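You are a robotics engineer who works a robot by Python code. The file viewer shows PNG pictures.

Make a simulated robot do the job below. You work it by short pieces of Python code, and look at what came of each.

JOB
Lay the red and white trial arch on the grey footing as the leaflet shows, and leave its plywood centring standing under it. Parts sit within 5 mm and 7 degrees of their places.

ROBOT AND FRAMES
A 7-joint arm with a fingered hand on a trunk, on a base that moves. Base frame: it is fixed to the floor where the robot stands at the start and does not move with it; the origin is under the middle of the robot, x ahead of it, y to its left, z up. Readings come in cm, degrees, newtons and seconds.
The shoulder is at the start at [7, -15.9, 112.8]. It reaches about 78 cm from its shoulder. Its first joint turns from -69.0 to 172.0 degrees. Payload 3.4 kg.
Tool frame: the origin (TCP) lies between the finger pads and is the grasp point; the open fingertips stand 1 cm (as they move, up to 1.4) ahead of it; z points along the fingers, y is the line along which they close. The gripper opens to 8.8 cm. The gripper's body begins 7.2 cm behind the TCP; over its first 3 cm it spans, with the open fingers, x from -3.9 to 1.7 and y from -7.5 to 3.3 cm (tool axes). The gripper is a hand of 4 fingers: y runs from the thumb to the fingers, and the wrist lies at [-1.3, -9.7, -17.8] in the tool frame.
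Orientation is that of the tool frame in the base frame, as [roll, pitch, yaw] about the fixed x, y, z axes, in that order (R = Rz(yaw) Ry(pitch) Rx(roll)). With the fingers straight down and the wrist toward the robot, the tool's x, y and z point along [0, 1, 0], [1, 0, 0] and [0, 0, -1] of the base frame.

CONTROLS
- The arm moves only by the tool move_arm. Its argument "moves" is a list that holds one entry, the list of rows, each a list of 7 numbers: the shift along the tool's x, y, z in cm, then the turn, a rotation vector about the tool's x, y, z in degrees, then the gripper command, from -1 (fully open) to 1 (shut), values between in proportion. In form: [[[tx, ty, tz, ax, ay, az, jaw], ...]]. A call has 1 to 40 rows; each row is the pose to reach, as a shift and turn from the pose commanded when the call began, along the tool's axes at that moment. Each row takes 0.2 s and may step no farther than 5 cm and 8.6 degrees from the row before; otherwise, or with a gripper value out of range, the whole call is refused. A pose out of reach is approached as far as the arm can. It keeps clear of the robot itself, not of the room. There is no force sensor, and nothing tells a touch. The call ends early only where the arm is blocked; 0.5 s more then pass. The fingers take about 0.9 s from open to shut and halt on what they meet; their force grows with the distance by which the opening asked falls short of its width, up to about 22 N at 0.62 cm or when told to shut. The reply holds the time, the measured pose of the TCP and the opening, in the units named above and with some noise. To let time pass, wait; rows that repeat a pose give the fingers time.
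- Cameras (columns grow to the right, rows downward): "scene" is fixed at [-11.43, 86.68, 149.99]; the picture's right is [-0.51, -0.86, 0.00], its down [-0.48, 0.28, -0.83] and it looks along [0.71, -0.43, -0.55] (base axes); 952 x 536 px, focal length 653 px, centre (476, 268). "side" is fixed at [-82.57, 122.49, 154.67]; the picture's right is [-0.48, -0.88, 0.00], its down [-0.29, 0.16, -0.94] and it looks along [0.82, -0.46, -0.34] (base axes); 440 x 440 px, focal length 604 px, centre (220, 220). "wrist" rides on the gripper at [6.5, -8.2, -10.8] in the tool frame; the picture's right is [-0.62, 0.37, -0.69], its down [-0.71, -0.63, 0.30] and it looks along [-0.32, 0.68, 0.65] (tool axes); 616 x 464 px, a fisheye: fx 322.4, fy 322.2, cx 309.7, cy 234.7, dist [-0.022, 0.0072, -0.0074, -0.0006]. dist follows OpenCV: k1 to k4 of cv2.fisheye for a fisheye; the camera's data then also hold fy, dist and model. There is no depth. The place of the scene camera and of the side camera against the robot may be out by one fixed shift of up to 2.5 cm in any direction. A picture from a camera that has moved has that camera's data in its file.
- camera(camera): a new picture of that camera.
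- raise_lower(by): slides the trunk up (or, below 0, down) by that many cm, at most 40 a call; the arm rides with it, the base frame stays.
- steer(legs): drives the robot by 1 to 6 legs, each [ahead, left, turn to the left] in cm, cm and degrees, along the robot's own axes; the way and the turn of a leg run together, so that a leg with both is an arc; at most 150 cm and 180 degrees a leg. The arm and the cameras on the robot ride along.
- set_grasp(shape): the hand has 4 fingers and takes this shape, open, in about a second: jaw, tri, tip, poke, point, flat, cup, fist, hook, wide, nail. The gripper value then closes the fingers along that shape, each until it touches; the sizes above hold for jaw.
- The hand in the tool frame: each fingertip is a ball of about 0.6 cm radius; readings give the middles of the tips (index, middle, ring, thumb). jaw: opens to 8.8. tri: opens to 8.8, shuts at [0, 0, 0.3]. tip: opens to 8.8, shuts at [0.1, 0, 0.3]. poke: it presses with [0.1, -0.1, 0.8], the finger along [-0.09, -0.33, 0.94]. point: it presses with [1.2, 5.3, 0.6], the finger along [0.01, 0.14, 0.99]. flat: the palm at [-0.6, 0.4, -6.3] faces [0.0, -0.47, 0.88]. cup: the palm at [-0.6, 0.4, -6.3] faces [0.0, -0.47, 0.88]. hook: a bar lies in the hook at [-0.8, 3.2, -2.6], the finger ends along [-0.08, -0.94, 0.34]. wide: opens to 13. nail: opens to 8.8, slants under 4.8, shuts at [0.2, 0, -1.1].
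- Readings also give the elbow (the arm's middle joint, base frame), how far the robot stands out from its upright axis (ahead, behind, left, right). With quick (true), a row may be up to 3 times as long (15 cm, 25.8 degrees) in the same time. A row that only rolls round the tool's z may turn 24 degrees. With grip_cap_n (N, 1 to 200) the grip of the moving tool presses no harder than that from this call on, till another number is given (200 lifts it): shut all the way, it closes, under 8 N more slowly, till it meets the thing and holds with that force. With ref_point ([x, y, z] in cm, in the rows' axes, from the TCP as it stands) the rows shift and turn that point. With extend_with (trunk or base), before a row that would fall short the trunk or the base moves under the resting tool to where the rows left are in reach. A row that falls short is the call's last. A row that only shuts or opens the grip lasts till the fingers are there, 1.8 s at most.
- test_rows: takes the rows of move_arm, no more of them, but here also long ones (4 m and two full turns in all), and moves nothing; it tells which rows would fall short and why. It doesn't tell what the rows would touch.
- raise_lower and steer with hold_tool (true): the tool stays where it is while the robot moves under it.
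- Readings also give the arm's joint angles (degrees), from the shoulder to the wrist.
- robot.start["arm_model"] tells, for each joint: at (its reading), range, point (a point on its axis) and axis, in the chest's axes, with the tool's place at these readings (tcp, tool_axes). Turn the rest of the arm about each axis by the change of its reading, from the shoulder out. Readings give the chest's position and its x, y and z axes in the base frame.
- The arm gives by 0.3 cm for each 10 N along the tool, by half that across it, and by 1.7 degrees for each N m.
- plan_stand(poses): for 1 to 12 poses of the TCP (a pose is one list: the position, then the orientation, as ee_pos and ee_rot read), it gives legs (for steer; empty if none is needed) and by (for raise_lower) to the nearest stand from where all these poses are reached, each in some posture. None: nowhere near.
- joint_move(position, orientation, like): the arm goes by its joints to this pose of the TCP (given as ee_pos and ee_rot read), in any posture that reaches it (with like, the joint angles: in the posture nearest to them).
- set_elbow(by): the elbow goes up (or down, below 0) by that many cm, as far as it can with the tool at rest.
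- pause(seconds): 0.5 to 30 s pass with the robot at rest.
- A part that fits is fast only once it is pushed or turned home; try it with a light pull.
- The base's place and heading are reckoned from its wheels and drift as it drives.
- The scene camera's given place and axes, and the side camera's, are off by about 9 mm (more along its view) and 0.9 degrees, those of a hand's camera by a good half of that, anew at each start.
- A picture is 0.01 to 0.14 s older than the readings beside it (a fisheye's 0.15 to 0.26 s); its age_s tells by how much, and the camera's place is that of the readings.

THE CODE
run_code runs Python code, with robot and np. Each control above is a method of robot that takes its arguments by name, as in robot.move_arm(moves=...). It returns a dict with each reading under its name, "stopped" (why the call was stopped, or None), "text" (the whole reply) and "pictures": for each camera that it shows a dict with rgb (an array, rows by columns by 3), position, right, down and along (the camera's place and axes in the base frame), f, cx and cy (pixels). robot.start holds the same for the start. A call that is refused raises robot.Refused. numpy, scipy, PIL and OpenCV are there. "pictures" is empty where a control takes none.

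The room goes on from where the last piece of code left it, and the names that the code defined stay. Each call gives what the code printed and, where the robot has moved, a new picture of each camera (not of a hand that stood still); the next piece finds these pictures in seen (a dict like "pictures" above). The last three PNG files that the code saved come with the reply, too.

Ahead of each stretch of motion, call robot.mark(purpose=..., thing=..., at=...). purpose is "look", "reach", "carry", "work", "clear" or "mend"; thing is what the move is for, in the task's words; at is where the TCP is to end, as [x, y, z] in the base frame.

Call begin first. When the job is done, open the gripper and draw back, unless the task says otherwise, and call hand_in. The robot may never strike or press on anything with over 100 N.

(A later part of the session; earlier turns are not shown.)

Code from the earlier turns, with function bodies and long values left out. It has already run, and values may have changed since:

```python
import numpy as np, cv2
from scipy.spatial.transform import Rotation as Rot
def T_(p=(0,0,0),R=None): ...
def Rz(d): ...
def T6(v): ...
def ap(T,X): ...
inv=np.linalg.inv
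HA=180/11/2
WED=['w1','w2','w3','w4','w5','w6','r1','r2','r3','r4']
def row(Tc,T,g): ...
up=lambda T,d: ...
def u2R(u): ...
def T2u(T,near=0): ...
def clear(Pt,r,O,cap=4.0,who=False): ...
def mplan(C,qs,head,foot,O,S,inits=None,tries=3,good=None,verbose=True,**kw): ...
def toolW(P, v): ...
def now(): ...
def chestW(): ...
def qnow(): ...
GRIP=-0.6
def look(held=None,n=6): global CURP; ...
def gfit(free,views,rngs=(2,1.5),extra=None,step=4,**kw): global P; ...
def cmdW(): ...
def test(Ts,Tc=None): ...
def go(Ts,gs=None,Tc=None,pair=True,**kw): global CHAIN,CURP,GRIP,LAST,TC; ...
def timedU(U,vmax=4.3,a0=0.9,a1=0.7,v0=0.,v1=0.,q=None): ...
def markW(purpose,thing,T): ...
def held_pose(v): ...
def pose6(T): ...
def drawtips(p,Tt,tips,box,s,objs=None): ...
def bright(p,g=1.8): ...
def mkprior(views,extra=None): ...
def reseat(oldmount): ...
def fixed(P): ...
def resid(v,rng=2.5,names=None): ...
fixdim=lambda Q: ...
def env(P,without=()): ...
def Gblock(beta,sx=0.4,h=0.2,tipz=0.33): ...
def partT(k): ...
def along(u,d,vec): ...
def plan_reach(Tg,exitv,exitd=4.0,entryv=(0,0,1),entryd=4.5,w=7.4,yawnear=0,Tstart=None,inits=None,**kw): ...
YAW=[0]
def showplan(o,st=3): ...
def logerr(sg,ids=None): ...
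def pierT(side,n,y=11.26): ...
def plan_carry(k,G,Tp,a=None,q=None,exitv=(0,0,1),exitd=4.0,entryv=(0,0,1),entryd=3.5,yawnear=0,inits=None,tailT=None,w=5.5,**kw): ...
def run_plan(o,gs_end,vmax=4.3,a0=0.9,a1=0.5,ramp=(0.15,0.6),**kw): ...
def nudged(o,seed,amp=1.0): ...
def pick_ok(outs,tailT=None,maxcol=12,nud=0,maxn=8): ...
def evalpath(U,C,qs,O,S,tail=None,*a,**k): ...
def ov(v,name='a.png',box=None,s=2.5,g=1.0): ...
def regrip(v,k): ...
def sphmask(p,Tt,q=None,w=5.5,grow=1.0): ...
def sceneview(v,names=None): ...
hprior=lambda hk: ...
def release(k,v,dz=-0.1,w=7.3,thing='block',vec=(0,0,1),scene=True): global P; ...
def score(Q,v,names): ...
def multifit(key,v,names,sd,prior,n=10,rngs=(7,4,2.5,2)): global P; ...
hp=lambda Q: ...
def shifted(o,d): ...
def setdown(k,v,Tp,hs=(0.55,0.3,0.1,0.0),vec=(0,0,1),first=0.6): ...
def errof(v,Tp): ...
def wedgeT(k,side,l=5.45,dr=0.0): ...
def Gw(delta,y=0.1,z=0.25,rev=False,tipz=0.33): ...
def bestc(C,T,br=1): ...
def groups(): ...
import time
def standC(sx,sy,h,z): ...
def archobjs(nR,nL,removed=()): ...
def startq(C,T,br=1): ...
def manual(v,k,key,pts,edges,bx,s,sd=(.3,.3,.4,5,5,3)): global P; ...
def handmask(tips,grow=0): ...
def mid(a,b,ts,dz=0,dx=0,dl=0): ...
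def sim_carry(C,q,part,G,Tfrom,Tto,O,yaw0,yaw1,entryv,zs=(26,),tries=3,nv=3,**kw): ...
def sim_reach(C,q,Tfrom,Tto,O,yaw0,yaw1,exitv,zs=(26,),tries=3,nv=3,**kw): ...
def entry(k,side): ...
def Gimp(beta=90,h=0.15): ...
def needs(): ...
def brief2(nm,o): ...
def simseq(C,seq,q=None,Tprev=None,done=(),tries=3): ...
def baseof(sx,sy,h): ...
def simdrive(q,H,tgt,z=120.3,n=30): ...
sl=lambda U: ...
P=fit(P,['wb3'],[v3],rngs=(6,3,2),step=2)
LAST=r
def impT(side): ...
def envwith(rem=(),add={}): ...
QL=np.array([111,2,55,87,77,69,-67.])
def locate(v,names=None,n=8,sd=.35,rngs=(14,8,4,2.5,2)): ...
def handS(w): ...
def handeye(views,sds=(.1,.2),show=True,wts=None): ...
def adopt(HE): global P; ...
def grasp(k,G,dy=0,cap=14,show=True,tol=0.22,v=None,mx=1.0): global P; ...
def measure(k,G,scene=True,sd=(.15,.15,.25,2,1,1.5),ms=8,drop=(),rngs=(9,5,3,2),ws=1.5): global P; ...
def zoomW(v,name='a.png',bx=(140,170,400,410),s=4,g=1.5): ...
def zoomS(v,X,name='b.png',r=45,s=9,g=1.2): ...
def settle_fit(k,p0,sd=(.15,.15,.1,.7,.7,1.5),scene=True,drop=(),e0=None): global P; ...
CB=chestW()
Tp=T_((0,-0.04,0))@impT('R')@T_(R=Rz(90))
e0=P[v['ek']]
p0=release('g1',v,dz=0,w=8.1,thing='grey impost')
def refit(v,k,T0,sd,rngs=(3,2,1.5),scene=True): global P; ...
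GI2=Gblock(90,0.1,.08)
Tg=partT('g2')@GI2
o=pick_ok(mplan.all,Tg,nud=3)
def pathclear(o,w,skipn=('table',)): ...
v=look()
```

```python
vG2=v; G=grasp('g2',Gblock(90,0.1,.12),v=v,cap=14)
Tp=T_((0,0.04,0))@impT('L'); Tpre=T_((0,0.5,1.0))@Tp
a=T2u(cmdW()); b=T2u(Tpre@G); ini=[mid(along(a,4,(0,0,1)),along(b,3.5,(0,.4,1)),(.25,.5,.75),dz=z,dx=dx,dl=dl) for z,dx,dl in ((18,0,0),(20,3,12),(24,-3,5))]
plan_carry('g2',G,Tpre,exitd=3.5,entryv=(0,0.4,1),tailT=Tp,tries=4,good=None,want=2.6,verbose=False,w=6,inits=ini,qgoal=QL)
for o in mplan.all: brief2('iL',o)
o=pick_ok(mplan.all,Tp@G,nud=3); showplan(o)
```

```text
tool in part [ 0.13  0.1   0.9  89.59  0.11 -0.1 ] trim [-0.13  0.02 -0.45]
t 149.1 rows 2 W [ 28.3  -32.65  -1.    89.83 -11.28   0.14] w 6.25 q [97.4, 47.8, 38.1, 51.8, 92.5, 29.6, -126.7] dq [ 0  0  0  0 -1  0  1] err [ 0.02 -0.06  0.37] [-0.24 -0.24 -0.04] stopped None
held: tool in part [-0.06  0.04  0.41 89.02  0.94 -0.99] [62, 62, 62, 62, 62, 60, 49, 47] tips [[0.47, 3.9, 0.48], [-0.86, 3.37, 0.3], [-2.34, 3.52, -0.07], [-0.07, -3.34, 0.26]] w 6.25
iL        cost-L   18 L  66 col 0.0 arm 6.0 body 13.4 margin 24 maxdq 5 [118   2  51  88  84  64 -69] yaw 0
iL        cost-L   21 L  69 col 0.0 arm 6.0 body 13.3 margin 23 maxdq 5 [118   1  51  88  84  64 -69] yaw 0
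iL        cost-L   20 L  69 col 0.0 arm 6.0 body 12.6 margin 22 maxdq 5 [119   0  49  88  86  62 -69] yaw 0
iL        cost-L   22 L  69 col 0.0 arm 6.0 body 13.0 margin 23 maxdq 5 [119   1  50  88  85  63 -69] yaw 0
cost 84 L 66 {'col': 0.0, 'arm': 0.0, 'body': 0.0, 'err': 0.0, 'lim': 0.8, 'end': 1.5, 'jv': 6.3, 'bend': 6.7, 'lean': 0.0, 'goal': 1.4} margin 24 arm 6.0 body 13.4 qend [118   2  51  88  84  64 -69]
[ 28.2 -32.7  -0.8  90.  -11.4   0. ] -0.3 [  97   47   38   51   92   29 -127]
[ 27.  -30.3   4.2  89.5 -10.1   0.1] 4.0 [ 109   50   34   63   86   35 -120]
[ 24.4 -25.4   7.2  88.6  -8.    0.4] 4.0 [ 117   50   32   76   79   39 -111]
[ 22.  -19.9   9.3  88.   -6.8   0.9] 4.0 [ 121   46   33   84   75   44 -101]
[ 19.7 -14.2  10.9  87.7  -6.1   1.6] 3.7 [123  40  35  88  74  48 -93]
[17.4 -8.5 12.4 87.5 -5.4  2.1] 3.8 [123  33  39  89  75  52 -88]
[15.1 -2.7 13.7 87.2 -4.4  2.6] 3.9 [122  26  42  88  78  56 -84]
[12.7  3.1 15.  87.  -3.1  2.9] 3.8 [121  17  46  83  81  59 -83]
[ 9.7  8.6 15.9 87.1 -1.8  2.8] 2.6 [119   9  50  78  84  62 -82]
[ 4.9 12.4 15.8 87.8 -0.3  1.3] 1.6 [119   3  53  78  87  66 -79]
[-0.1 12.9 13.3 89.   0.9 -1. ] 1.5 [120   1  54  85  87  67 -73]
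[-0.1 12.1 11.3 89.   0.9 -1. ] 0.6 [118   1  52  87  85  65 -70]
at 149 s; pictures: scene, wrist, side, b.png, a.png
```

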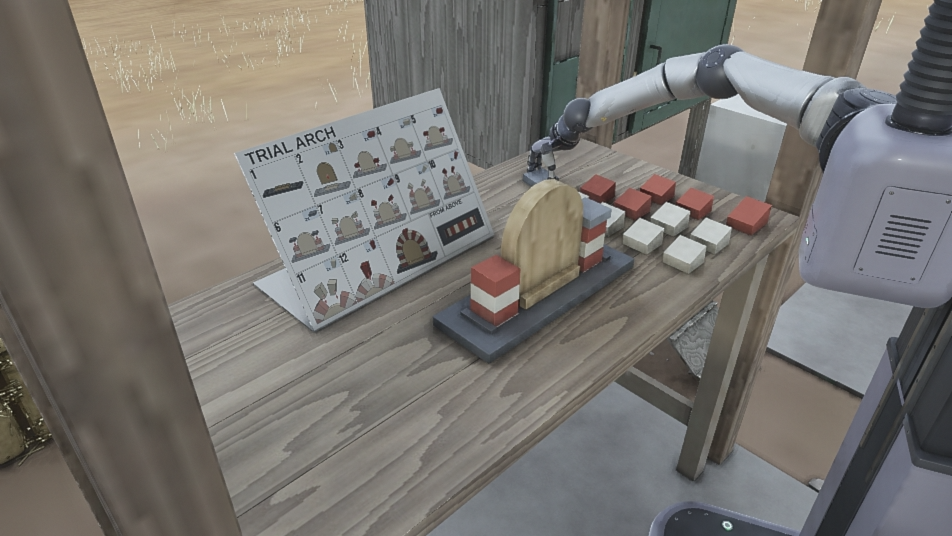

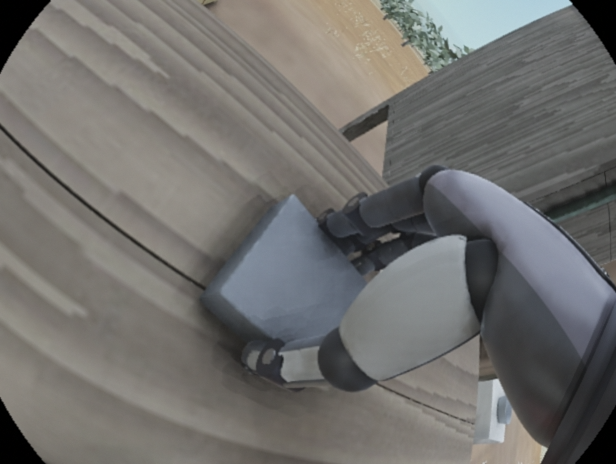

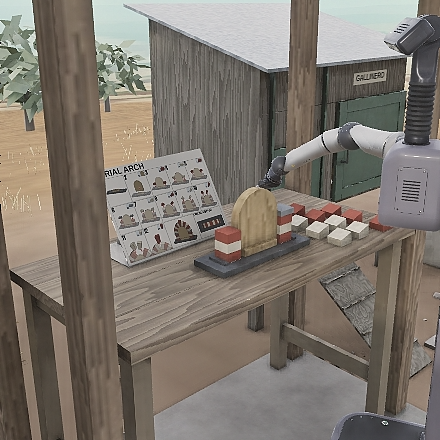

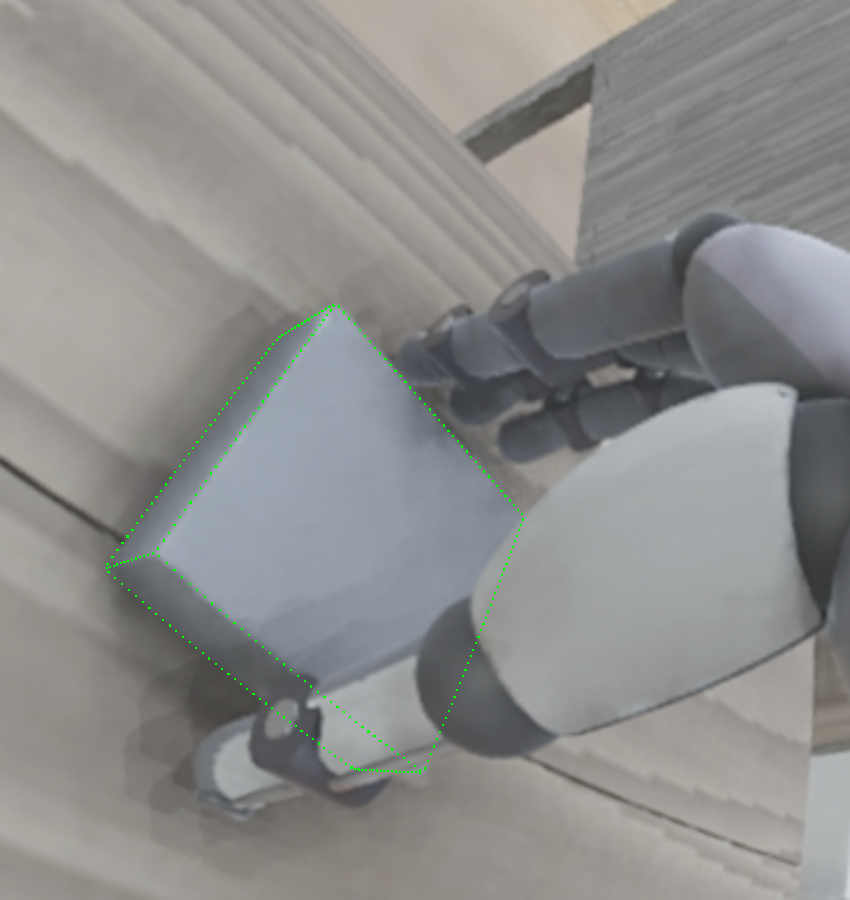

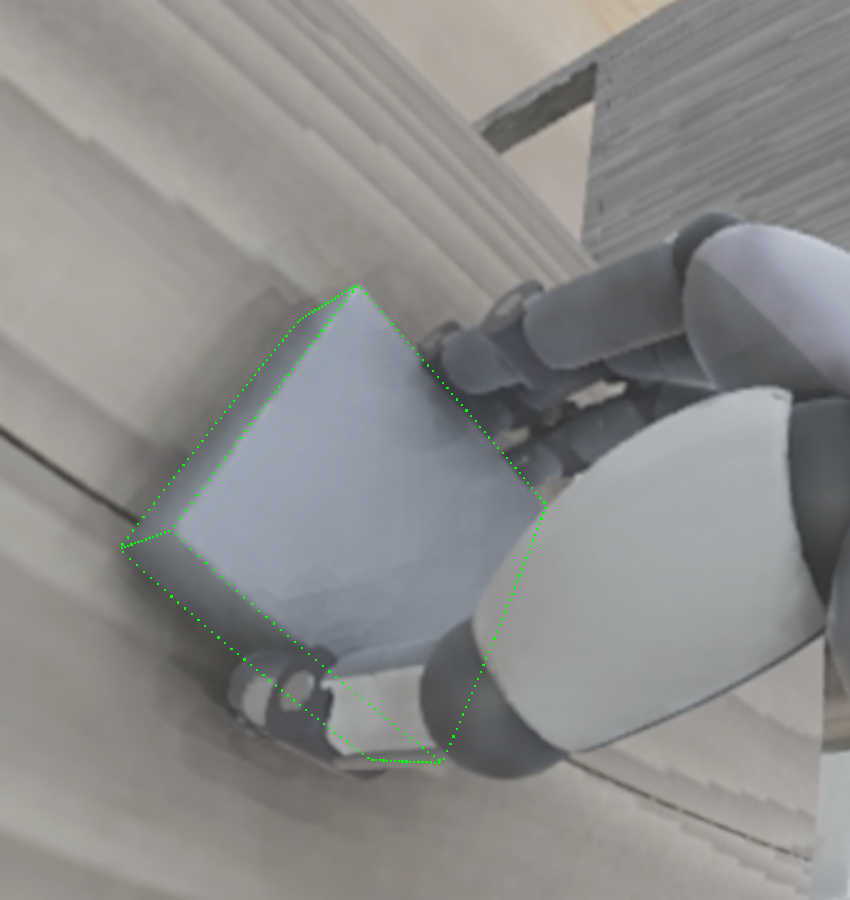

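```python
markW('carry','grey impost',Tp@G); run_plan(o,None,a0=0.7)
v=measure('g2',G); print(errof(v,Tp),LAST['fingertips']); zoomW(v); zoomS(v,Tp[:3,3])
```

```text
t 154.1 rows 23 W [-0.1  12.2  11.25 89.05  0.69 -0.82] w 6.0 q [118.8, 1.7, 52.8, 87.2, 85.4, 65.9, -70.6] dq [0 0 0 0 0 0 0] err [ 0.1  -0.04  0.07] [-0.18 -0.03  0.25] stopped None
wrist [ 0.08 12.12 11.09 -2.92 -0.19 -0.59] e [ 0.31 -0.14 -0.16  0.03 -0.09  0.08] slip [-0.02  0.02  0.09  3.02  0.04  0.33] [75, 75, 75, 71, 71, 57, 57, 39] [344, 342, 336, 330, 274]
fit [(635, 0.28), (140, 0.15), (50, 0.35)]
both  [ 0.09 12.12 11.08 -2.92 -0.29 -0.57] sd [0.01 0.01 0.03 0.28 0.25 0.13]
(array([0.09, 0.56, 1.16]), array([-2.92, -0.29, -0.57])) [[0.47, 3.9, 0.48], [-1.03, 3.35, 0.29], [-2.34, 3.52, -0.07], [-0.07, -3.34, 0.26]]
at 154 s; pictures: scene, wrist, side, a.png, b.png
```

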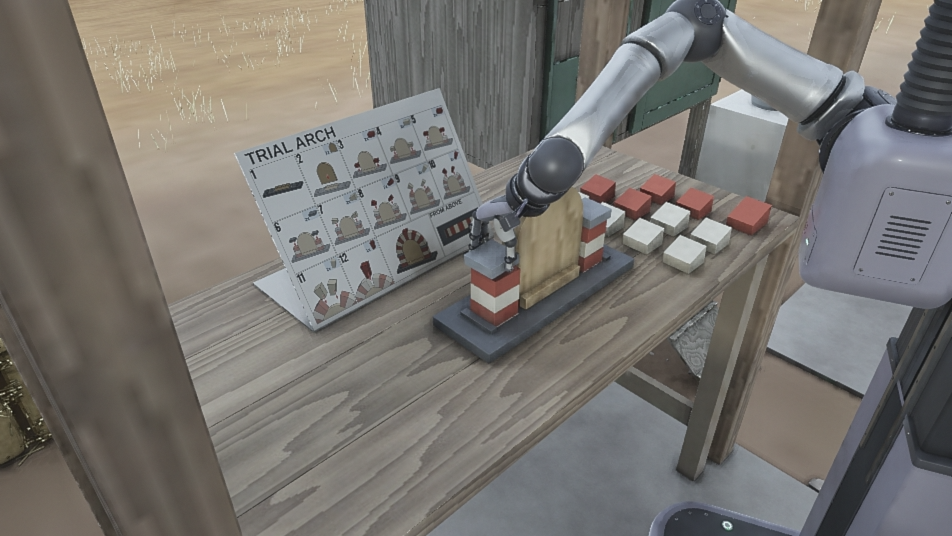

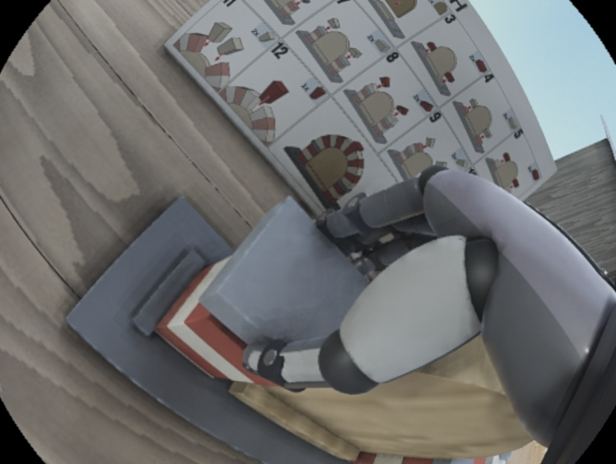

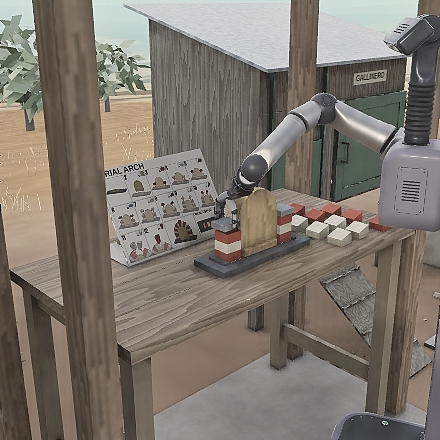

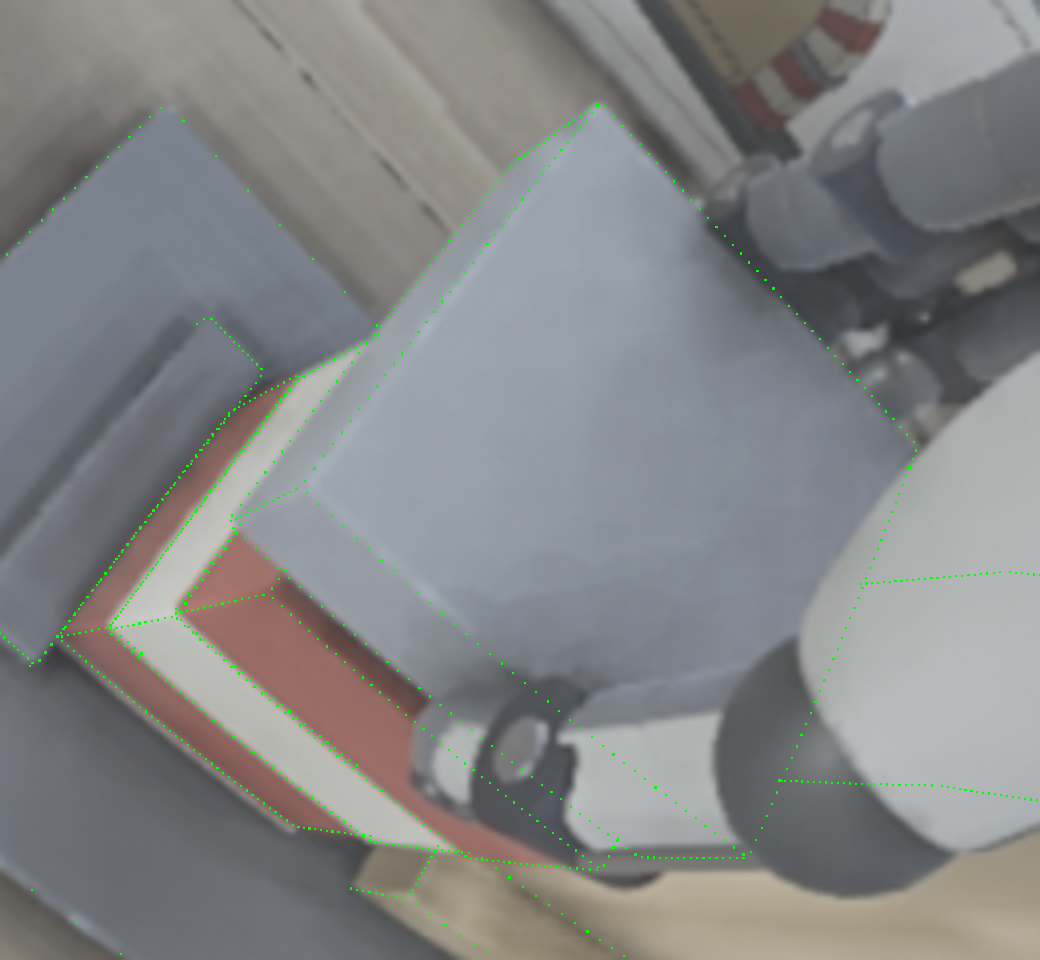

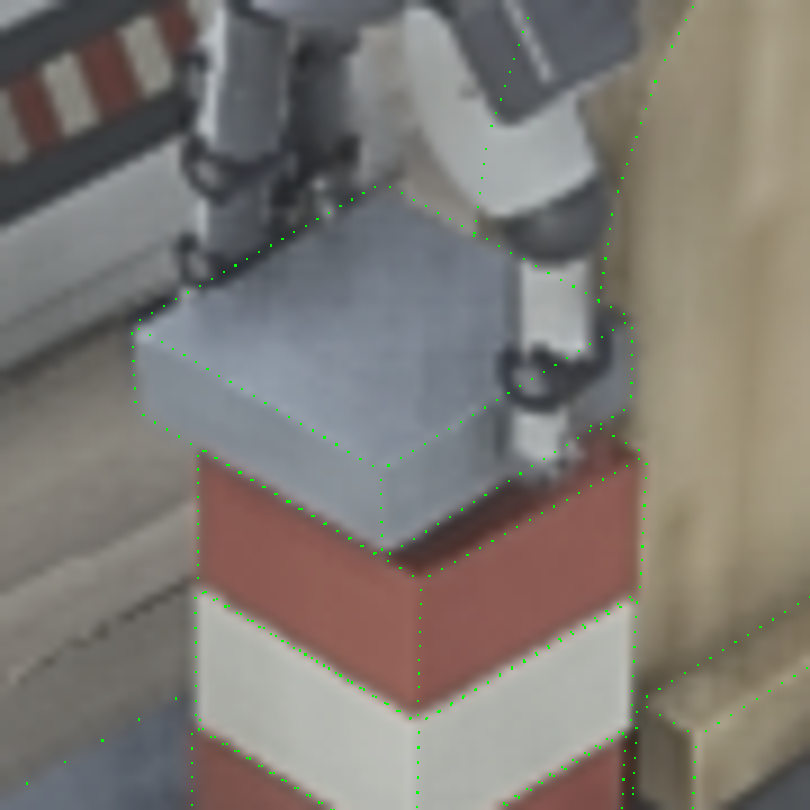

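```python
def handclear(T,w,skip=('table',),n=3):
    Sx=handS(w); O=env(P,list(skip)); d,ww=clear(ap(T,Sx[:,:3]),Sx[:,3],O,who=True); return [(int(j),round(float(d[j]),2),O[ww[j]][0]) for j in np.argsort(d)[:n]]
hc=handclear(Tp@regrip(v,'g2'),6,('table','g2','p1')); print(hc)
if hc[0][1]>0.3:
    G=setdown('g2',v,up(Tp,0.03),hs=(0.6,0.3,0.1,0.0),vec=(0,0.3,1),first=0.5)
    v=measure('g2',G,sd=(.08,.08,.1,1.2,.8,1),ms=3,rngs=(4,2.5,2)); print(errof(v,Tp),LAST['fingertips']); zoomW(v); zoomS(v,Tp[:3,3])
```

```text
[(11, 0.69, 'cen'), (10, 0.74, 'cen'), (9, 1.19, 'cen')]
t 155.3 rows 5 W [-0.22 11.52 10.29 86.22  1.46 -1.21] w 6.0 q [118.7, 4.1, 51.8, 91.2, 82.0, 62.5, -66.6] dq [0 0 0 0 0 0 0] err [-0.08 -0.14  0.17] [ 0.15 -0.22 -0.14] stopped None
wrist [-0.05 11.5   9.81  0.25 -0.   -0.1 ] e [ 0.09 -0.08  0.02  0.01 -0.12  0.13] slip [-0.01  0.    0.02 -0.31  0.17  0.21] [63, 63, 37] [332, 268, 251, 251, 247]
fit [(638, 0.32), (136, 0.18), (47, 0.51)]
both  [-0.07 11.49  9.88  0.18  0.42 -0.1 ] sd [0.02 0.01 0.03 0.25 0.29 0.14]
(array([-0.07, -0.07, -0.04]), array([ 0.18,  0.42, -0.1 ])) [[0.39, 3.89, 0.57], [-1.03, 3.35, 0.29], [-2.34, 3.52, -0.07], [-0.07, -3.34, 0.26]]
at 155 s; pictures: scene, wrist, side, a.png, b.png
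```

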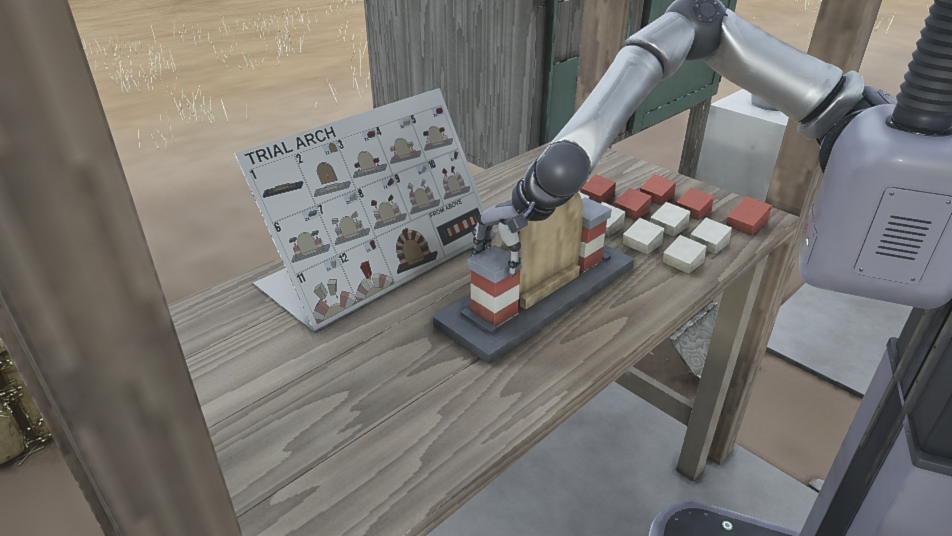

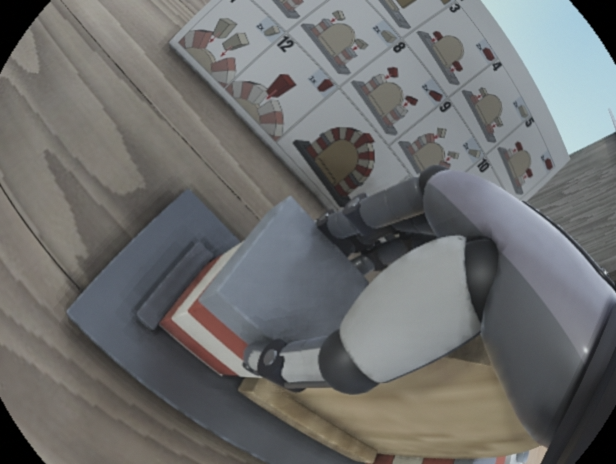

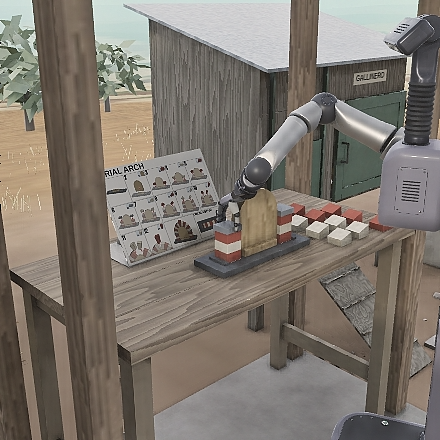

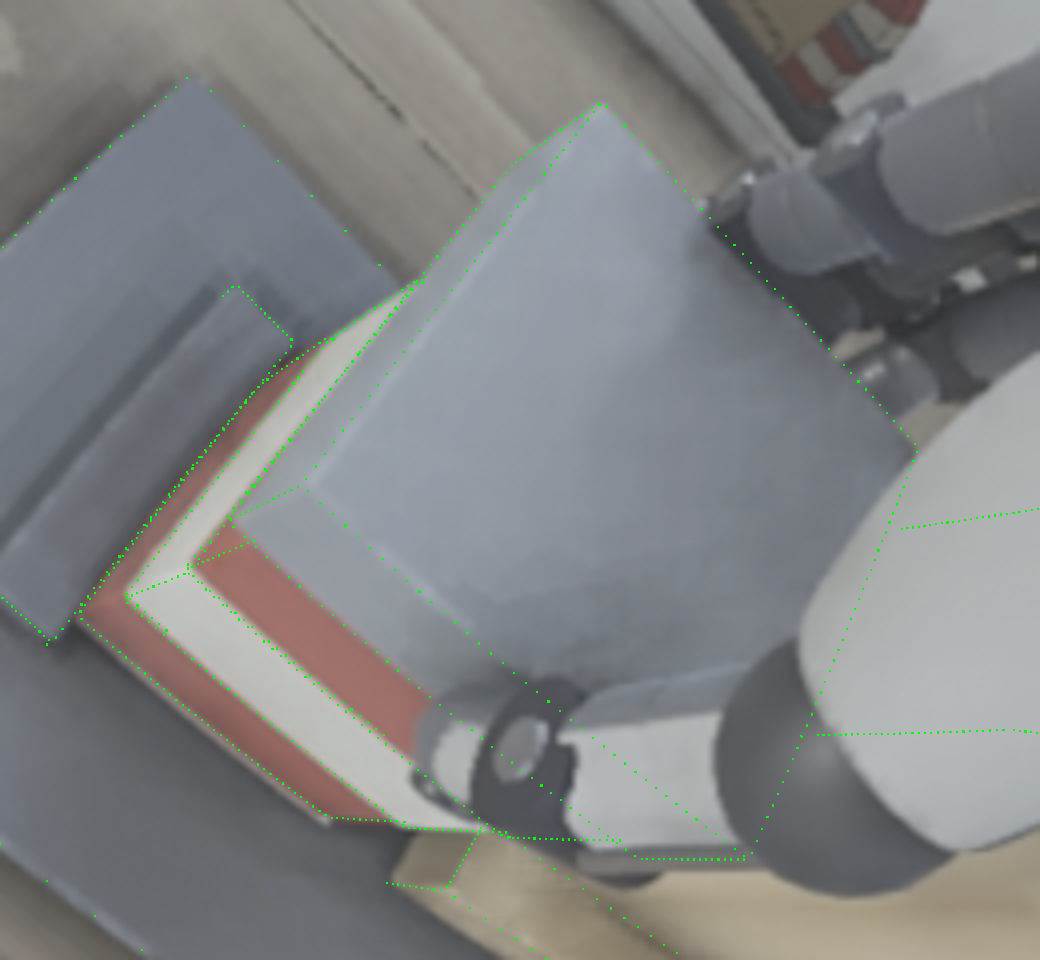

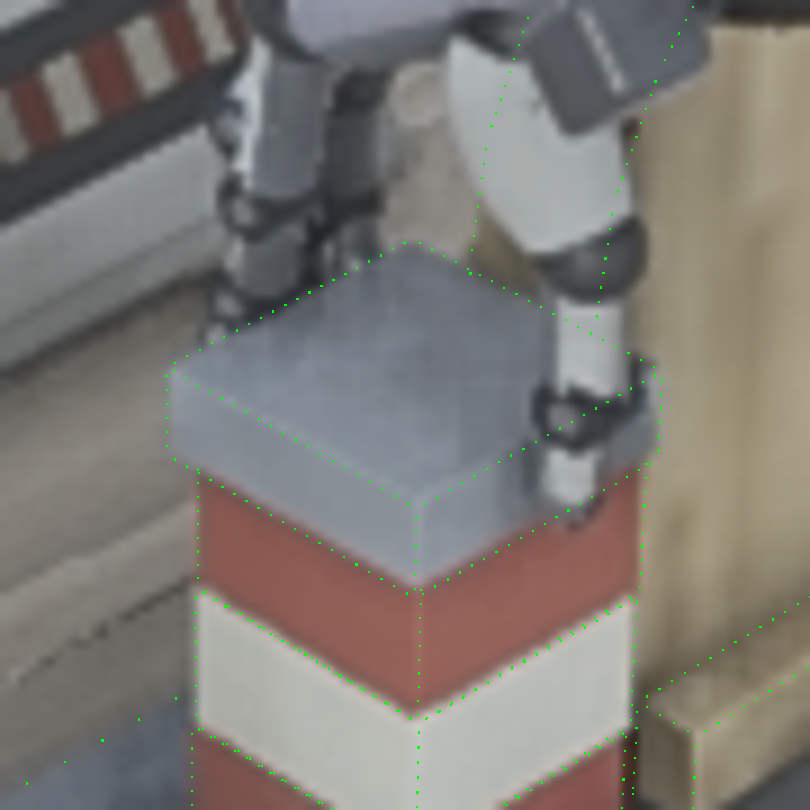

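```python
e0=P[v['ek']]; vIL=v; p0=release('g2',v,dz=0,w=8.1,thing='grey impost'); v=settle_fit('g2',p0,e0=e0,sd=(.15,.15,.05,.3,.3,1.5))
print(refit(v,'g2',T_((-0.07,11.52,9.915),Rz(0)),(.15,.15,.03,.05,.05,1)),P['g2@']); zoomW(v); zoomS(v,Tp[:3,3]); vIL2=v
```

```text
t 156.9 rows 1 W [-0.21 11.49 10.13 86.29  1.37 -1.19] w 7.92 q [118.7, 4.1, 51.7, 91.2, 82.0, 62.4, -66.6] dq [0 0 0 0 0 0 0] err [-0.05 -0.07  0.23] [-0.09 -0.31  0.06] stopped None
fit [(589, 0.34), (159, 0.25), (55, 0.38)]
placed g2 [-0.16 11.49  9.88  0.13 -0.05 -0.07] moved [-0.05 -0.47  0.03] [-0.09 -0.01  0.  ] e [ 0.22 -0.07 -0.03  0.06 -0.23  0.11]
tool [-0.11 11.45 10.28 86.05  1.42 -1.28]
fit [(570, 0.32), (155, 0.2), (55, 0.34)]
[-0.1  -0.03 -0.02  0.   -0.   -0.07] [-0.17 11.49  9.89  0.   -0.   -0.07]
at 157 s; pictures: scene, wrist, side, a.png, b.png
```

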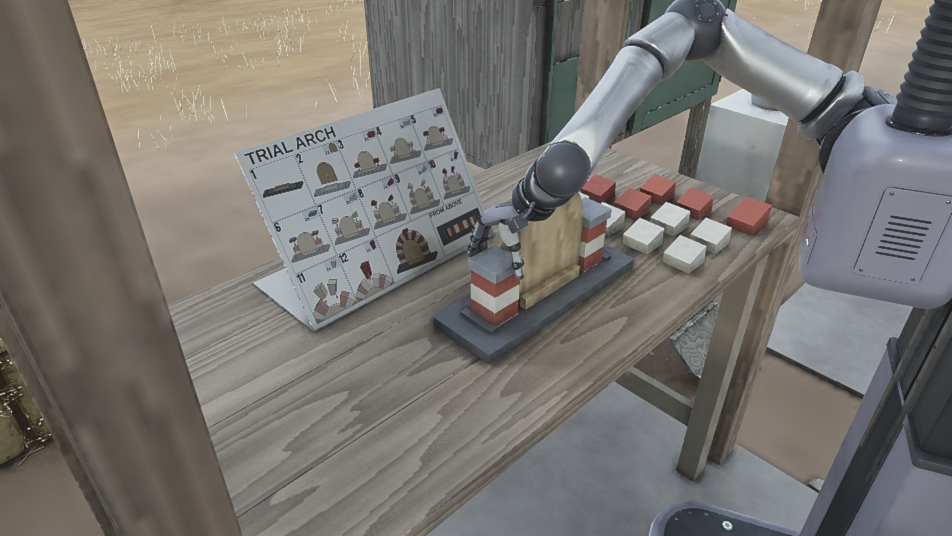

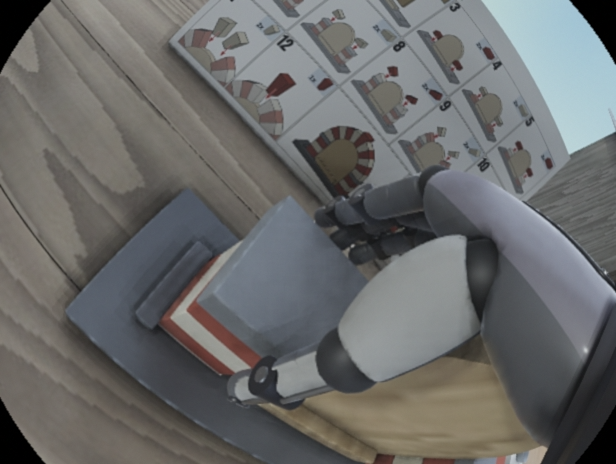

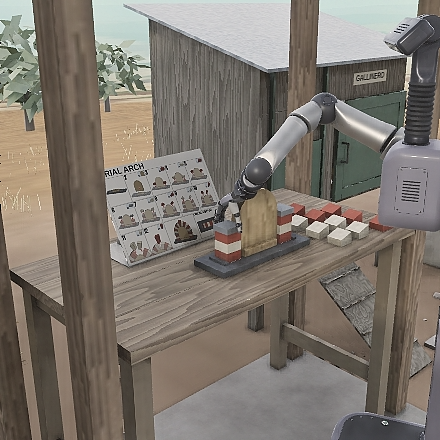

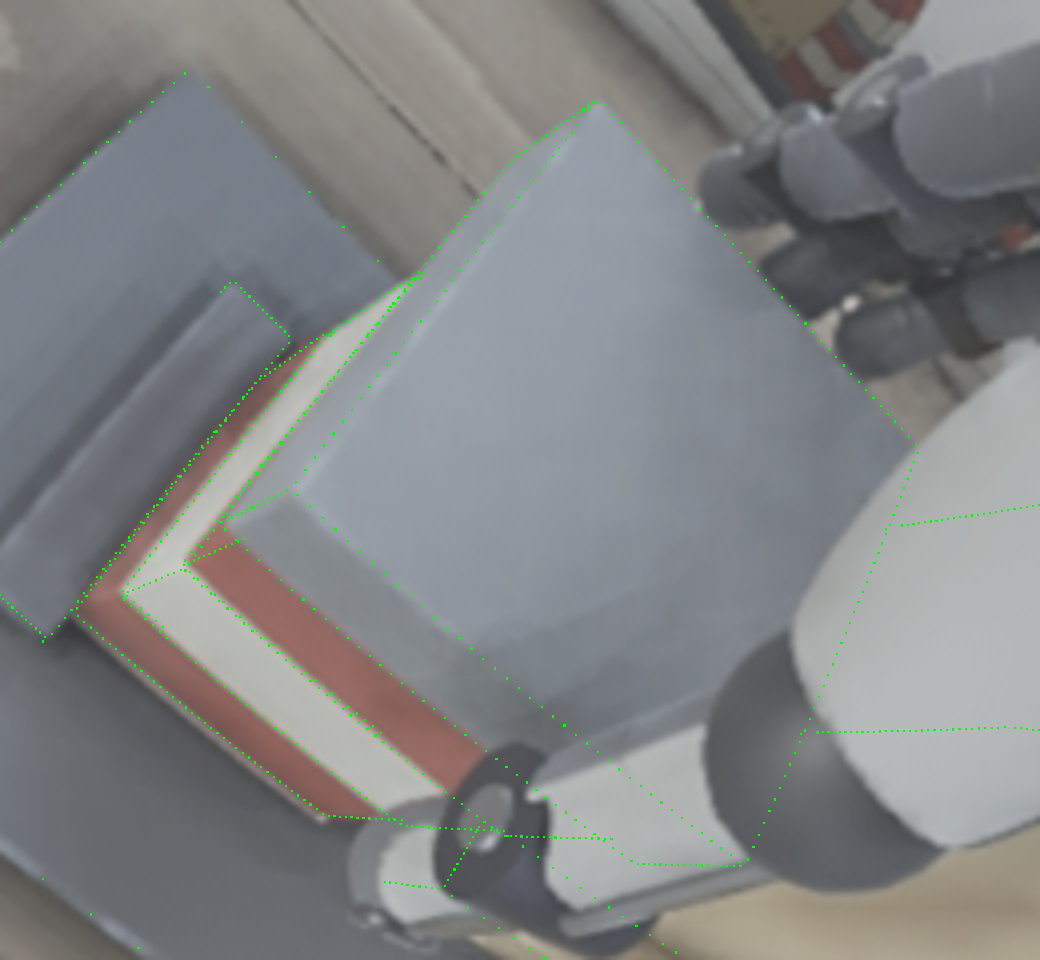

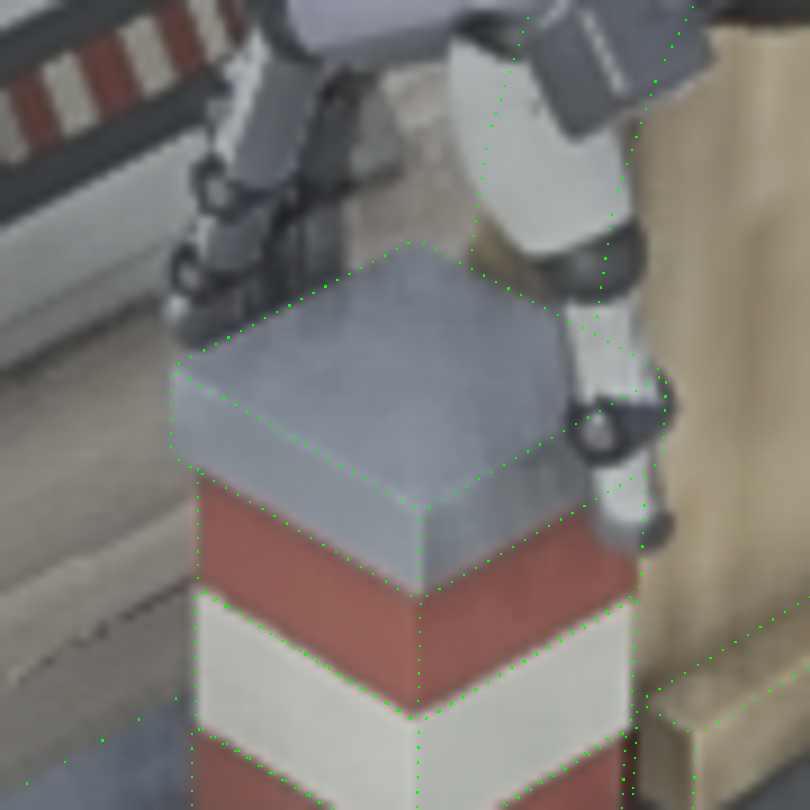

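```python
P['imp']=np.array([6.,6.,1.8]); ZS=10.8; P['g1@'][2]=9.9; P['g2@'][2]=9.9
TIPS=np.array([[.5,3.1,.3],[-.95,3.1,.28],[-2.33,3.1,.05],[0,-3.1,.3]])
def tipinfo(G,l=5.45):
    X=ap(G,TIPS); half=(2.43+2*(l/2-X[:,1])*np.tan(np.radians(HA)))/2
    return np.round(X[:,1],2),np.round(half+X[:,2],2),np.round(half-X[:,2],2)
GW={(0,'R'):Gw(85,.05,.0),(1,'R'):Gw(72,.05,.08),(2,'R'):Gw(62,.05,.15),(3,'R'):Gw(52,.1,.3),(4,'R'):Gw(48,.1,.35),
    (0,'L'):Gw(72,-.55,-.25,rev=True),(1,'L'):Gw(66,-.55,-.35,rev=True),(2,'L'):Gw(60,-.6,-.45,rev=True),(3,'L'):Gw(56,-.65,-.5,rev=True),(4,'L'):Gw(53,-.7,-.55,rev=True)}
ORDER=[(0,'L'),(0,'R'),(1,'R'),(1,'L'),(2,'L'),(2,'R'),(3,'R'),(3,'L'),(4,'L'),(4,'R')]
nR=nL=0
for k,s in ORDER:
    G_=GW[k,s]; T=wedgeT(k,s)@G_; O=archobjs(nR,nL,WED+['key']); out=[]
    for w in (5.5,7.3):
        Sx=handS(w); d,ww=clear(ap(T,Sx[:,:3]),Sx[:,3],O,who=True); j=d.argmin(); out.append((int(j),round(float(d[j]),1),O[ww[j]][0]))
    print(k,s,'beta %.0f'%T2u(T)[3],'y,below,above',*tipinfo(G_),out,np.int32(startq(CB,T))); nR+=s=='R'; nL+=s=='L'
print()
for part in WED:
    print(part,[int(bestc(CB,partT(part)@GW[k,'R'])) for k in range(5)],[int(bestc(CB,partT(part)@GW[k,'L'])) for k in range(5)],handclear(partT(part)@GW[0,'L'],7.5,('table',part),2),handclear(partT(part)@GW[0,'R'],7.5,('table',part),2))
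```

```text
0 L beta 100 y,below,above [-1.03  0.34  1.58 -0.56] [1.38 1.65 2.12 1.47] [2.13 1.47 0.64 1.91] [(0, 0.4, 'impL'), (0, 0.9, 'impL')] [110   1  64  79  79  84 -81]
0 R beta 93 y,below,above [ 0.55 -0.9  -2.3   0.05] [1.6  1.7  2.01 1.63] [1.45 1.77 1.86 1.57] [(0, 0.6, 'impR'), (0, 1.1, 'impR')] [132  47  44 130  66  74 -73]
1 R beta 97 y,below,above [ 0.52 -0.87 -2.25  0.04] [1.8  1.57 1.56 1.71] [1.27 1.9  2.3  1.49] [(8, 0.5, 'R0'), (8, 1.1, 'R0')] [135  42  47 127  74  77 -77]
1 L beta 89 y,below,above [-1.02  0.3   1.46 -0.56] [1.23 1.65 2.25 1.37] [2.28 1.48 0.54 2.01] [(0, 0.4, 'L0'), (0, 1.1, 'L0')] [117   9  63  90  80  76 -73]
2 L beta 79 y,below,above [-1.05  0.2   1.28 -0.62] [1.08 1.65 2.38 1.27] [2.43 1.51 0.47 2.12] [(0, 0.3, 'L1'), (0, 1.0, 'L1')] [121  19  64 101  77  71 -67]
2 R beta 103 y,below,above [ 0.48 -0.81 -2.14  0.04] [1.95 1.47 1.22 1.78] [1.13 1.98 2.61 1.43] [(8, 0.2, 'R1'), (8, 0.9, 'R1')] [137  33  49 120  83  80 -82]
3 R beta 109 y,below,above [ 0.48 -0.68 -1.91  0.08] [2.17 1.46 0.97 1.92] [0.91 1.95 2.8  1.27] [(8, 0.1, 'R2'), (8, 0.9, 'R2')] [140  21  47 111  92  81 -87]
3 L beta 67 y,below,above [-1.08  0.11  1.13 -0.67] [1.01 1.66 2.48 1.23] [2.52 1.52 0.41 2.18] [(0, 0.2, 'L2'), (0, 1.0, 'L2')] [122  32  66 113  69  65 -59]
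4 L beta 53 y,below,above [-1.12  0.03  0.99 -0.72] [0.94 1.66 2.54 1.18] [2.59 1.54 0.39 2.24] [(0, 0.2, 'L3'), (0, 0.9, 'L3')] [113  49  75 124  57  63 -55]
4 R beta 122 y,below,above [ 0.45 -0.64 -1.82  0.08] [2.25 1.45 0.87 1.97] [0.84 1.95 2.87 1.22] [(8, 0.0, 'R3'), (2, 0.6, 'L4')] [140   5  44  98 102  85 -97]

w1 [47, 48, 50, 49, 49] [-99, -99, -99, -99, -99] [(1, 0.6, 'w2'), (5, 0.68, 'w2')] [(13, 0.62, 'w2'), (12, 1.22, 'w2')]
w2 [25, 26, 28, 31, 33] [24, 23, 23, 22, 21] [(13, 0.61, 'w1'), (1, 0.64, 'w3')] [(9, 0.6, 'w1'), (13, 0.63, 'w3')]
w3 [7, 8, 10, 13, 15] [34, 33, 32, 30, 30] [(1, 0.61, 'w4'), (13, 0.64, 'w2')] [(13, 0.61, 'w4'), (9, 0.65, 'w2')]
w4 [-99, -99, -99, 0, 2] [29, 29, 30, 31, 32] [(13, 0.61, 'w3'), (12, 1.21, 'w3')] [(9, 0.61, 'w3'), (5, 0.65, 'w3')]
w5 [10, 14, 19, 24, 26] [30, 31, 28, 27, 27] [(1, 0.61, 'w6'), (13, 0.63, 'r2')] [(13, 0.61, 'w6'), (9, 0.64, 'r2')]
w6 [-99, 1, 6, 12, 15] [30, 32, 35, 35, 33] [(13, 0.61, 'w5'), (12, 1.21, 'w5')] [(9, 0.6, 'w5'), (5, 0.65, 'w5')]
r1 [50, 47, 50, 53, 52] [-99, -99, -99, -99, -99] [(1, 0.6, 'r2'), (5, 0.68, 'r2')] [(13, 0.62, 'r2'), (12, 1.21, 'r2')]
r2 [28, 32, 36, 41, 43] [22, 21, 18, 17, 15] [(13, 0.61, 'r1'), (1, 0.63, 'w5')] [(9, 0.6, 'r1'), (13, 0.62, 'w5')]
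r3 [37, 43, 49, 49, 46] [17, 14, 8, -99, -99] [(1, 0.61, 'r4'), (5, 0.67, 'r4')] [(13, 0.61, 'r4'), (12, 1.2, 'r4')]
r4 [20, 27, 33, 40, 41] [30, 26, 24, 23, 21] [(13, 0.6, 'r3'), (12, 1.2, 'r3')] [(9, 0.61, 'r3'), (5, 0.65, 'r3')]
at 157 s; pictures: none, as the robot has not moved
```

```python
PARTS={(0,'L'):'w3',(0,'R'):'w2',(1,'R'):'r1',(1,'L'):'r2',(2,'L'):'w4',(2,'R'):'w1',(3,'R'):'r3',(3,'L'):'r4',(4,'L'):'w6',(4,'R'):'w5'}
def reach_wedge(part,G,yaw,stop=0.0,exitv=None,tries=5,zs=None,exitd=4.0,want=2.5,**kw):
    Tg=partT(part)@G; ev=-Tg[:3,2]*0.5+np.array([0,0,.5]); ev/=np.linalg.norm(ev); a=T2u(cmdW(),YAW[0]); b=along(T2u(Tg,yaw),stop,ev)
    exitv=-cmdW()[:3,2] if exitv is None else np.array(exitv); head=[a,along(a,exitd*.45,exitv),along(a,exitd,exitv)]; ed=max(5.0-stop,1.5); foot=[along(b,ed*1.15,ev),along(b,ed*.55,ev),b]
    nv=3 if abs(a[4]-b[4])>60 or a[1]>-5 else 2; ts=np.arange(1,nv+1)/(nv+1); zs=zs or ((26,20) if a[1]>-5 else (12,18))
    ini=[mid(head[-1],foot[0],ts,dz=z,dx=dx,dl=dl) for z in zs for dx,dl in ((0,0),(7,10),(-3,-10))]
    mplan(chestW(),qnow(),head,foot,env(P),handS(7.5),inits=ini,tries=tries,gens=24,want=want,skip=(2.5,max(4.5-stop,0)),verbose=False,**kw)
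    for o in mplan.all: brief2(part,o)
    o=pick_ok([x for x in mplan.all if x['qtail'][5]>0 and x['qtail'][4]>-30],Tg,nud=3); return o,Tg,ev
YAW[0]=1.4; t=time.time()
o,Tg,ev=reach_wedge('w3',GW[0,'L'],-180,stop=3.6,exitv=(0,.15,1),exitd=3.5,tries=6); showplan(o); print(time.time()-t)
```

```text
w3        cost-L   19 L 121 col 0.0 arm 6.0 body 13.5 margin 24 maxdq 3 [130  64  19  99 136  80  29] yaw -180
w3        cost-L   18 L 122 col 0.0 arm 6.0 body 13.3 margin 24 maxdq 3 [130  64  19  99 135  80  29] yaw -180
w3        cost-L   18 L 122 col 0.0 arm 6.0 body 13.5 margin 27 maxdq 3 [129  65  22  99 134  81  30] yaw -180
w3        cost-L   20 L 121 col 0.2 arm 6.0 body 13.4 margin 23 maxdq 3 [131  63  18  99 136  80  29] yaw -180
w3        cost-L   20 L 121 col 0.0 arm 6.0 body 13.6 margin 24 maxdq 3 [129  65  21  99 134  81  30] yaw -180
w3        cost-L   20 L 122 col 0.0 arm 6.0 body 13.0 margin 23 maxdq 3 [131  63  19  99 136  80  29] yaw -180
   fails: 140 would fall short: row 29 (row 29: joint 4 at its end (1 is at the shoulder); short by 0.5 cm and 201.0 degrees; another posture of
   fails: 140 would fall short: row 29 (row 29: joint 4 at its end (1 is at the shoulder); short by 0.5 cm and 201.0 degrees; another posture of
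   fails: 140 would fall short: row 29 (row 29: joint 4 at its end (1 is at the shoulder); short by 0.5 cm and 202.0 degrees; another posture of
   fails: 140 would fall short: row 29 (row 29: joint 4 at its end (1 is at the shoulder); short by 0.4 cm and 203.0 degrees; another posture of
   fails: 140 would fall short: row 29 (row 29: joint 4 at its end (1 is at the shoulder); short by 0.6 cm and 198.0 degrees; another posture of
   fails: 141 would fall short: row 28 (row 28: joint 4 at its end (1 is at the shoulder); short by 0.5 cm and 201.0 degrees; another posture of
Traceback (most recent call last):
  File "code130", line 11, in <module>
    o,Tg,ev=reach_wedge('w3',GW[0,'L'],-180,stop=3.6,exitv=(0,.15,1),exitd=3.5,tries=6); showplan(o); print(time.time()-t)
                                                                                         ~~~~~~~~^^^
  File "code44", line 19, in showplan
    for u,d,q in list(zip(o['U'],o['d'],o['Q']))[::st]+[(o['U'][-1],o['d'][-1],o['qend'])]: print(np.round(u,1),round(float(d),1),np.int32(q))
                          ~^^^^^
TypeError: 'NoneType' object is not subscriptable
at 157 s; pictures: scene, wrist, side
```

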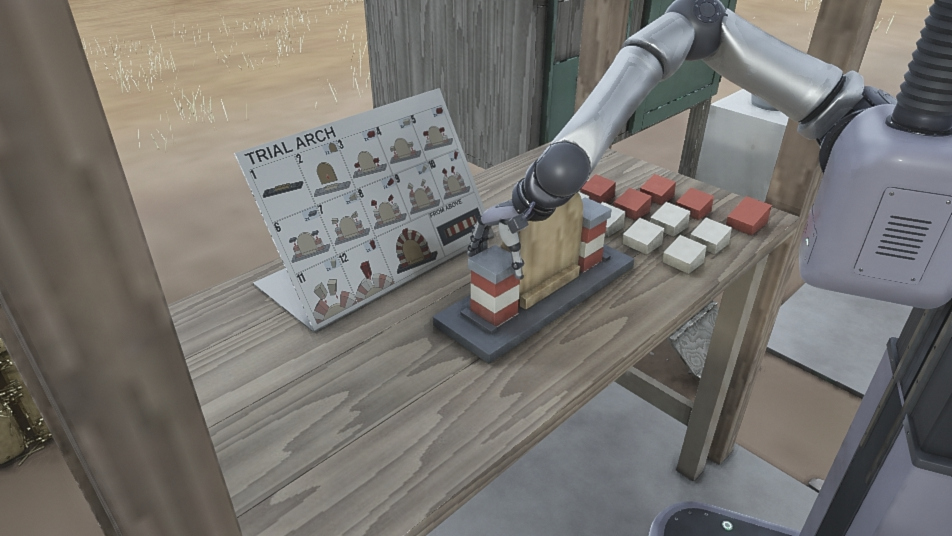

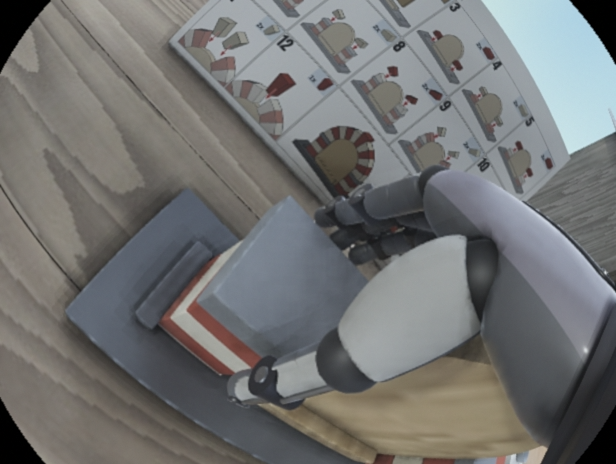

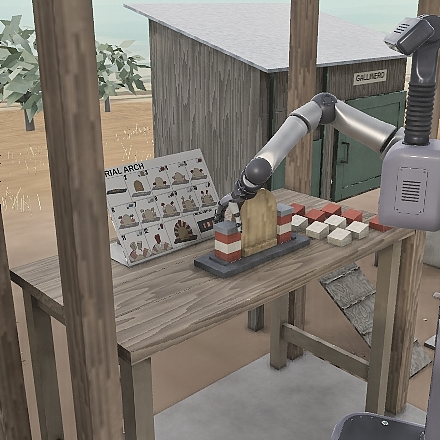

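```python
def rows_for(Ts,gs,Tc=None):
    Tc=now() if Tc is None else Tc
    gs=[gs]*len(Ts) if np.isscalar(gs) else gs
    R=[list(row(Tc,T,g)) for T,g in zip(Ts,gs)]; prev=np.zeros(3)
    for r in R:
        w=np.array(r[3:6]); n=np.linalg.norm(w)
        if n>90:
            w2=w*(1-360/n)
            if np.linalg.norm(w2-prev)<np.linalg.norm(w-prev): w=w2
        r[3:6]=[float(x) for x in w]; prev=w
    return R
o=pick_ok([x for x in mplan.all],partT('w3')@GW[0,'L'],nud=3); showplan(o)
Ts=timedU(o['curve'],q=qnow(),a1=.5); R_=np.array(rows_for(Ts,GRIP,cmdW())); print(len(Ts),np.round(np.linalg.norm(np.diff(R_[:,3:6],axis=0),axis=1),1),np.round(np.linalg.norm(np.diff(R_[:,:3],axis=0),axis=1),1))
```

```text
cost 140 L 121 {'col': 0.0, 'arm': 0.0, 'body': 0.0, 'err': 0.0, 'lim': 2.2, 'end': 1.3, 'jv': 6.9, 'bend': 6.2, 'lean': 0.0} margin 25 arm 6.0 body 13.5 qend [130  64  19  99 136  80  29]
[-0.1 11.5 10.2 86.1  1.5 -1.2] 0.5 [118   4  51  91  81  62 -66]
[ 0.8 10.4 15.8 85.5 -4.3 -2.4] 1.6 [124   7  54  90  89  67 -69]
[  2.4   7.5  19.6  84.5 -14.3  -4.4] 3.0 [127  11  55  89  95  73 -68]
[  3.3   4.4  21.7  83.9 -25.6  -6.7] 3.4 [130  15  55  89  99  79 -63]
[  3.7   1.   22.6  83.7 -37.4  -9.1] 3.3 [132  18  53  91 103  83 -56]
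[  3.7  -2.3  22.6  83.7 -49.3 -11.5] 2.9 [134  22  52  93 107  86 -47]
[  3.5  -5.5  22.1  84.  -61.3 -13.7] 2.6 [136  27  49  96 109  88 -38]
[  3.3  -8.6  21.3  84.6 -73.4 -15.3] 2.7 [137  31  47  99 112  89 -29]
[  3.  -11.5  20.   85.6 -85.6 -16.1] 3.0 [138  34  43 101 114  90 -20]
[  2.6 -14.1  18.3  87.1 -97.9 -16.2] 3.5 [138  37  40 103 117  90 -11]
[   2.1  -16.4   16.2   89.  -110.   -15.4] 4.0 [137  40  37 103 119  89  -3]
[   1.5  -18.6   14.2   90.8 -122.1  -13.9] 3.3 [136  42  34 103 122  89   4]
[   0.8  -20.7   12.2   92.7 -134.2  -11.8] 2.9 [135  46  31 103 125  88  11]
[  -0.1  -22.7   10.3   94.6 -146.3   -9.1] 4.0 [134  49  28 102 128  87  17]
[  -1.2  -24.6    8.4   96.5 -158.3   -5.9] 4.0 [134  54  25 101 131  86  22]
[  -2.2  -26.4    6.5   98.3 -170.2   -2.7] 3.3 [133  59  21 100 134  84  27]
[  -3.   -27.8    3.3   99.8 -180.     0. ] 1.2 [130  64  19  99 136  80  29]
[  -3.   -27.8    3.3   99.8 -180.     0. ] 1.2 [130  64  19  99 136  80  29]
32 [0.  2.2 5.5 7.  7.5 7.5 7.5 7.5 7.5 7.5 7.5 7.5 7.5 7.5 7.5 7.5 7.5 7.5 7.6 7.6 7.6 7.6 7.5 6.7 5.8 4.9 4.1 3.2 2.  0.  0. ] [1.4 2.2 2.9 3.4 2.9 2.3 2.1 2.1 2.  2.  2.  2.  2.  2.  2.  2.  2.  2.  1.9 1.9 1.8 1.8 1.7 1.5 1.3 1.1 0.9 0.8 0.7 0.8 0.3]
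at 157 s; pictures: scene, wrist, side
```

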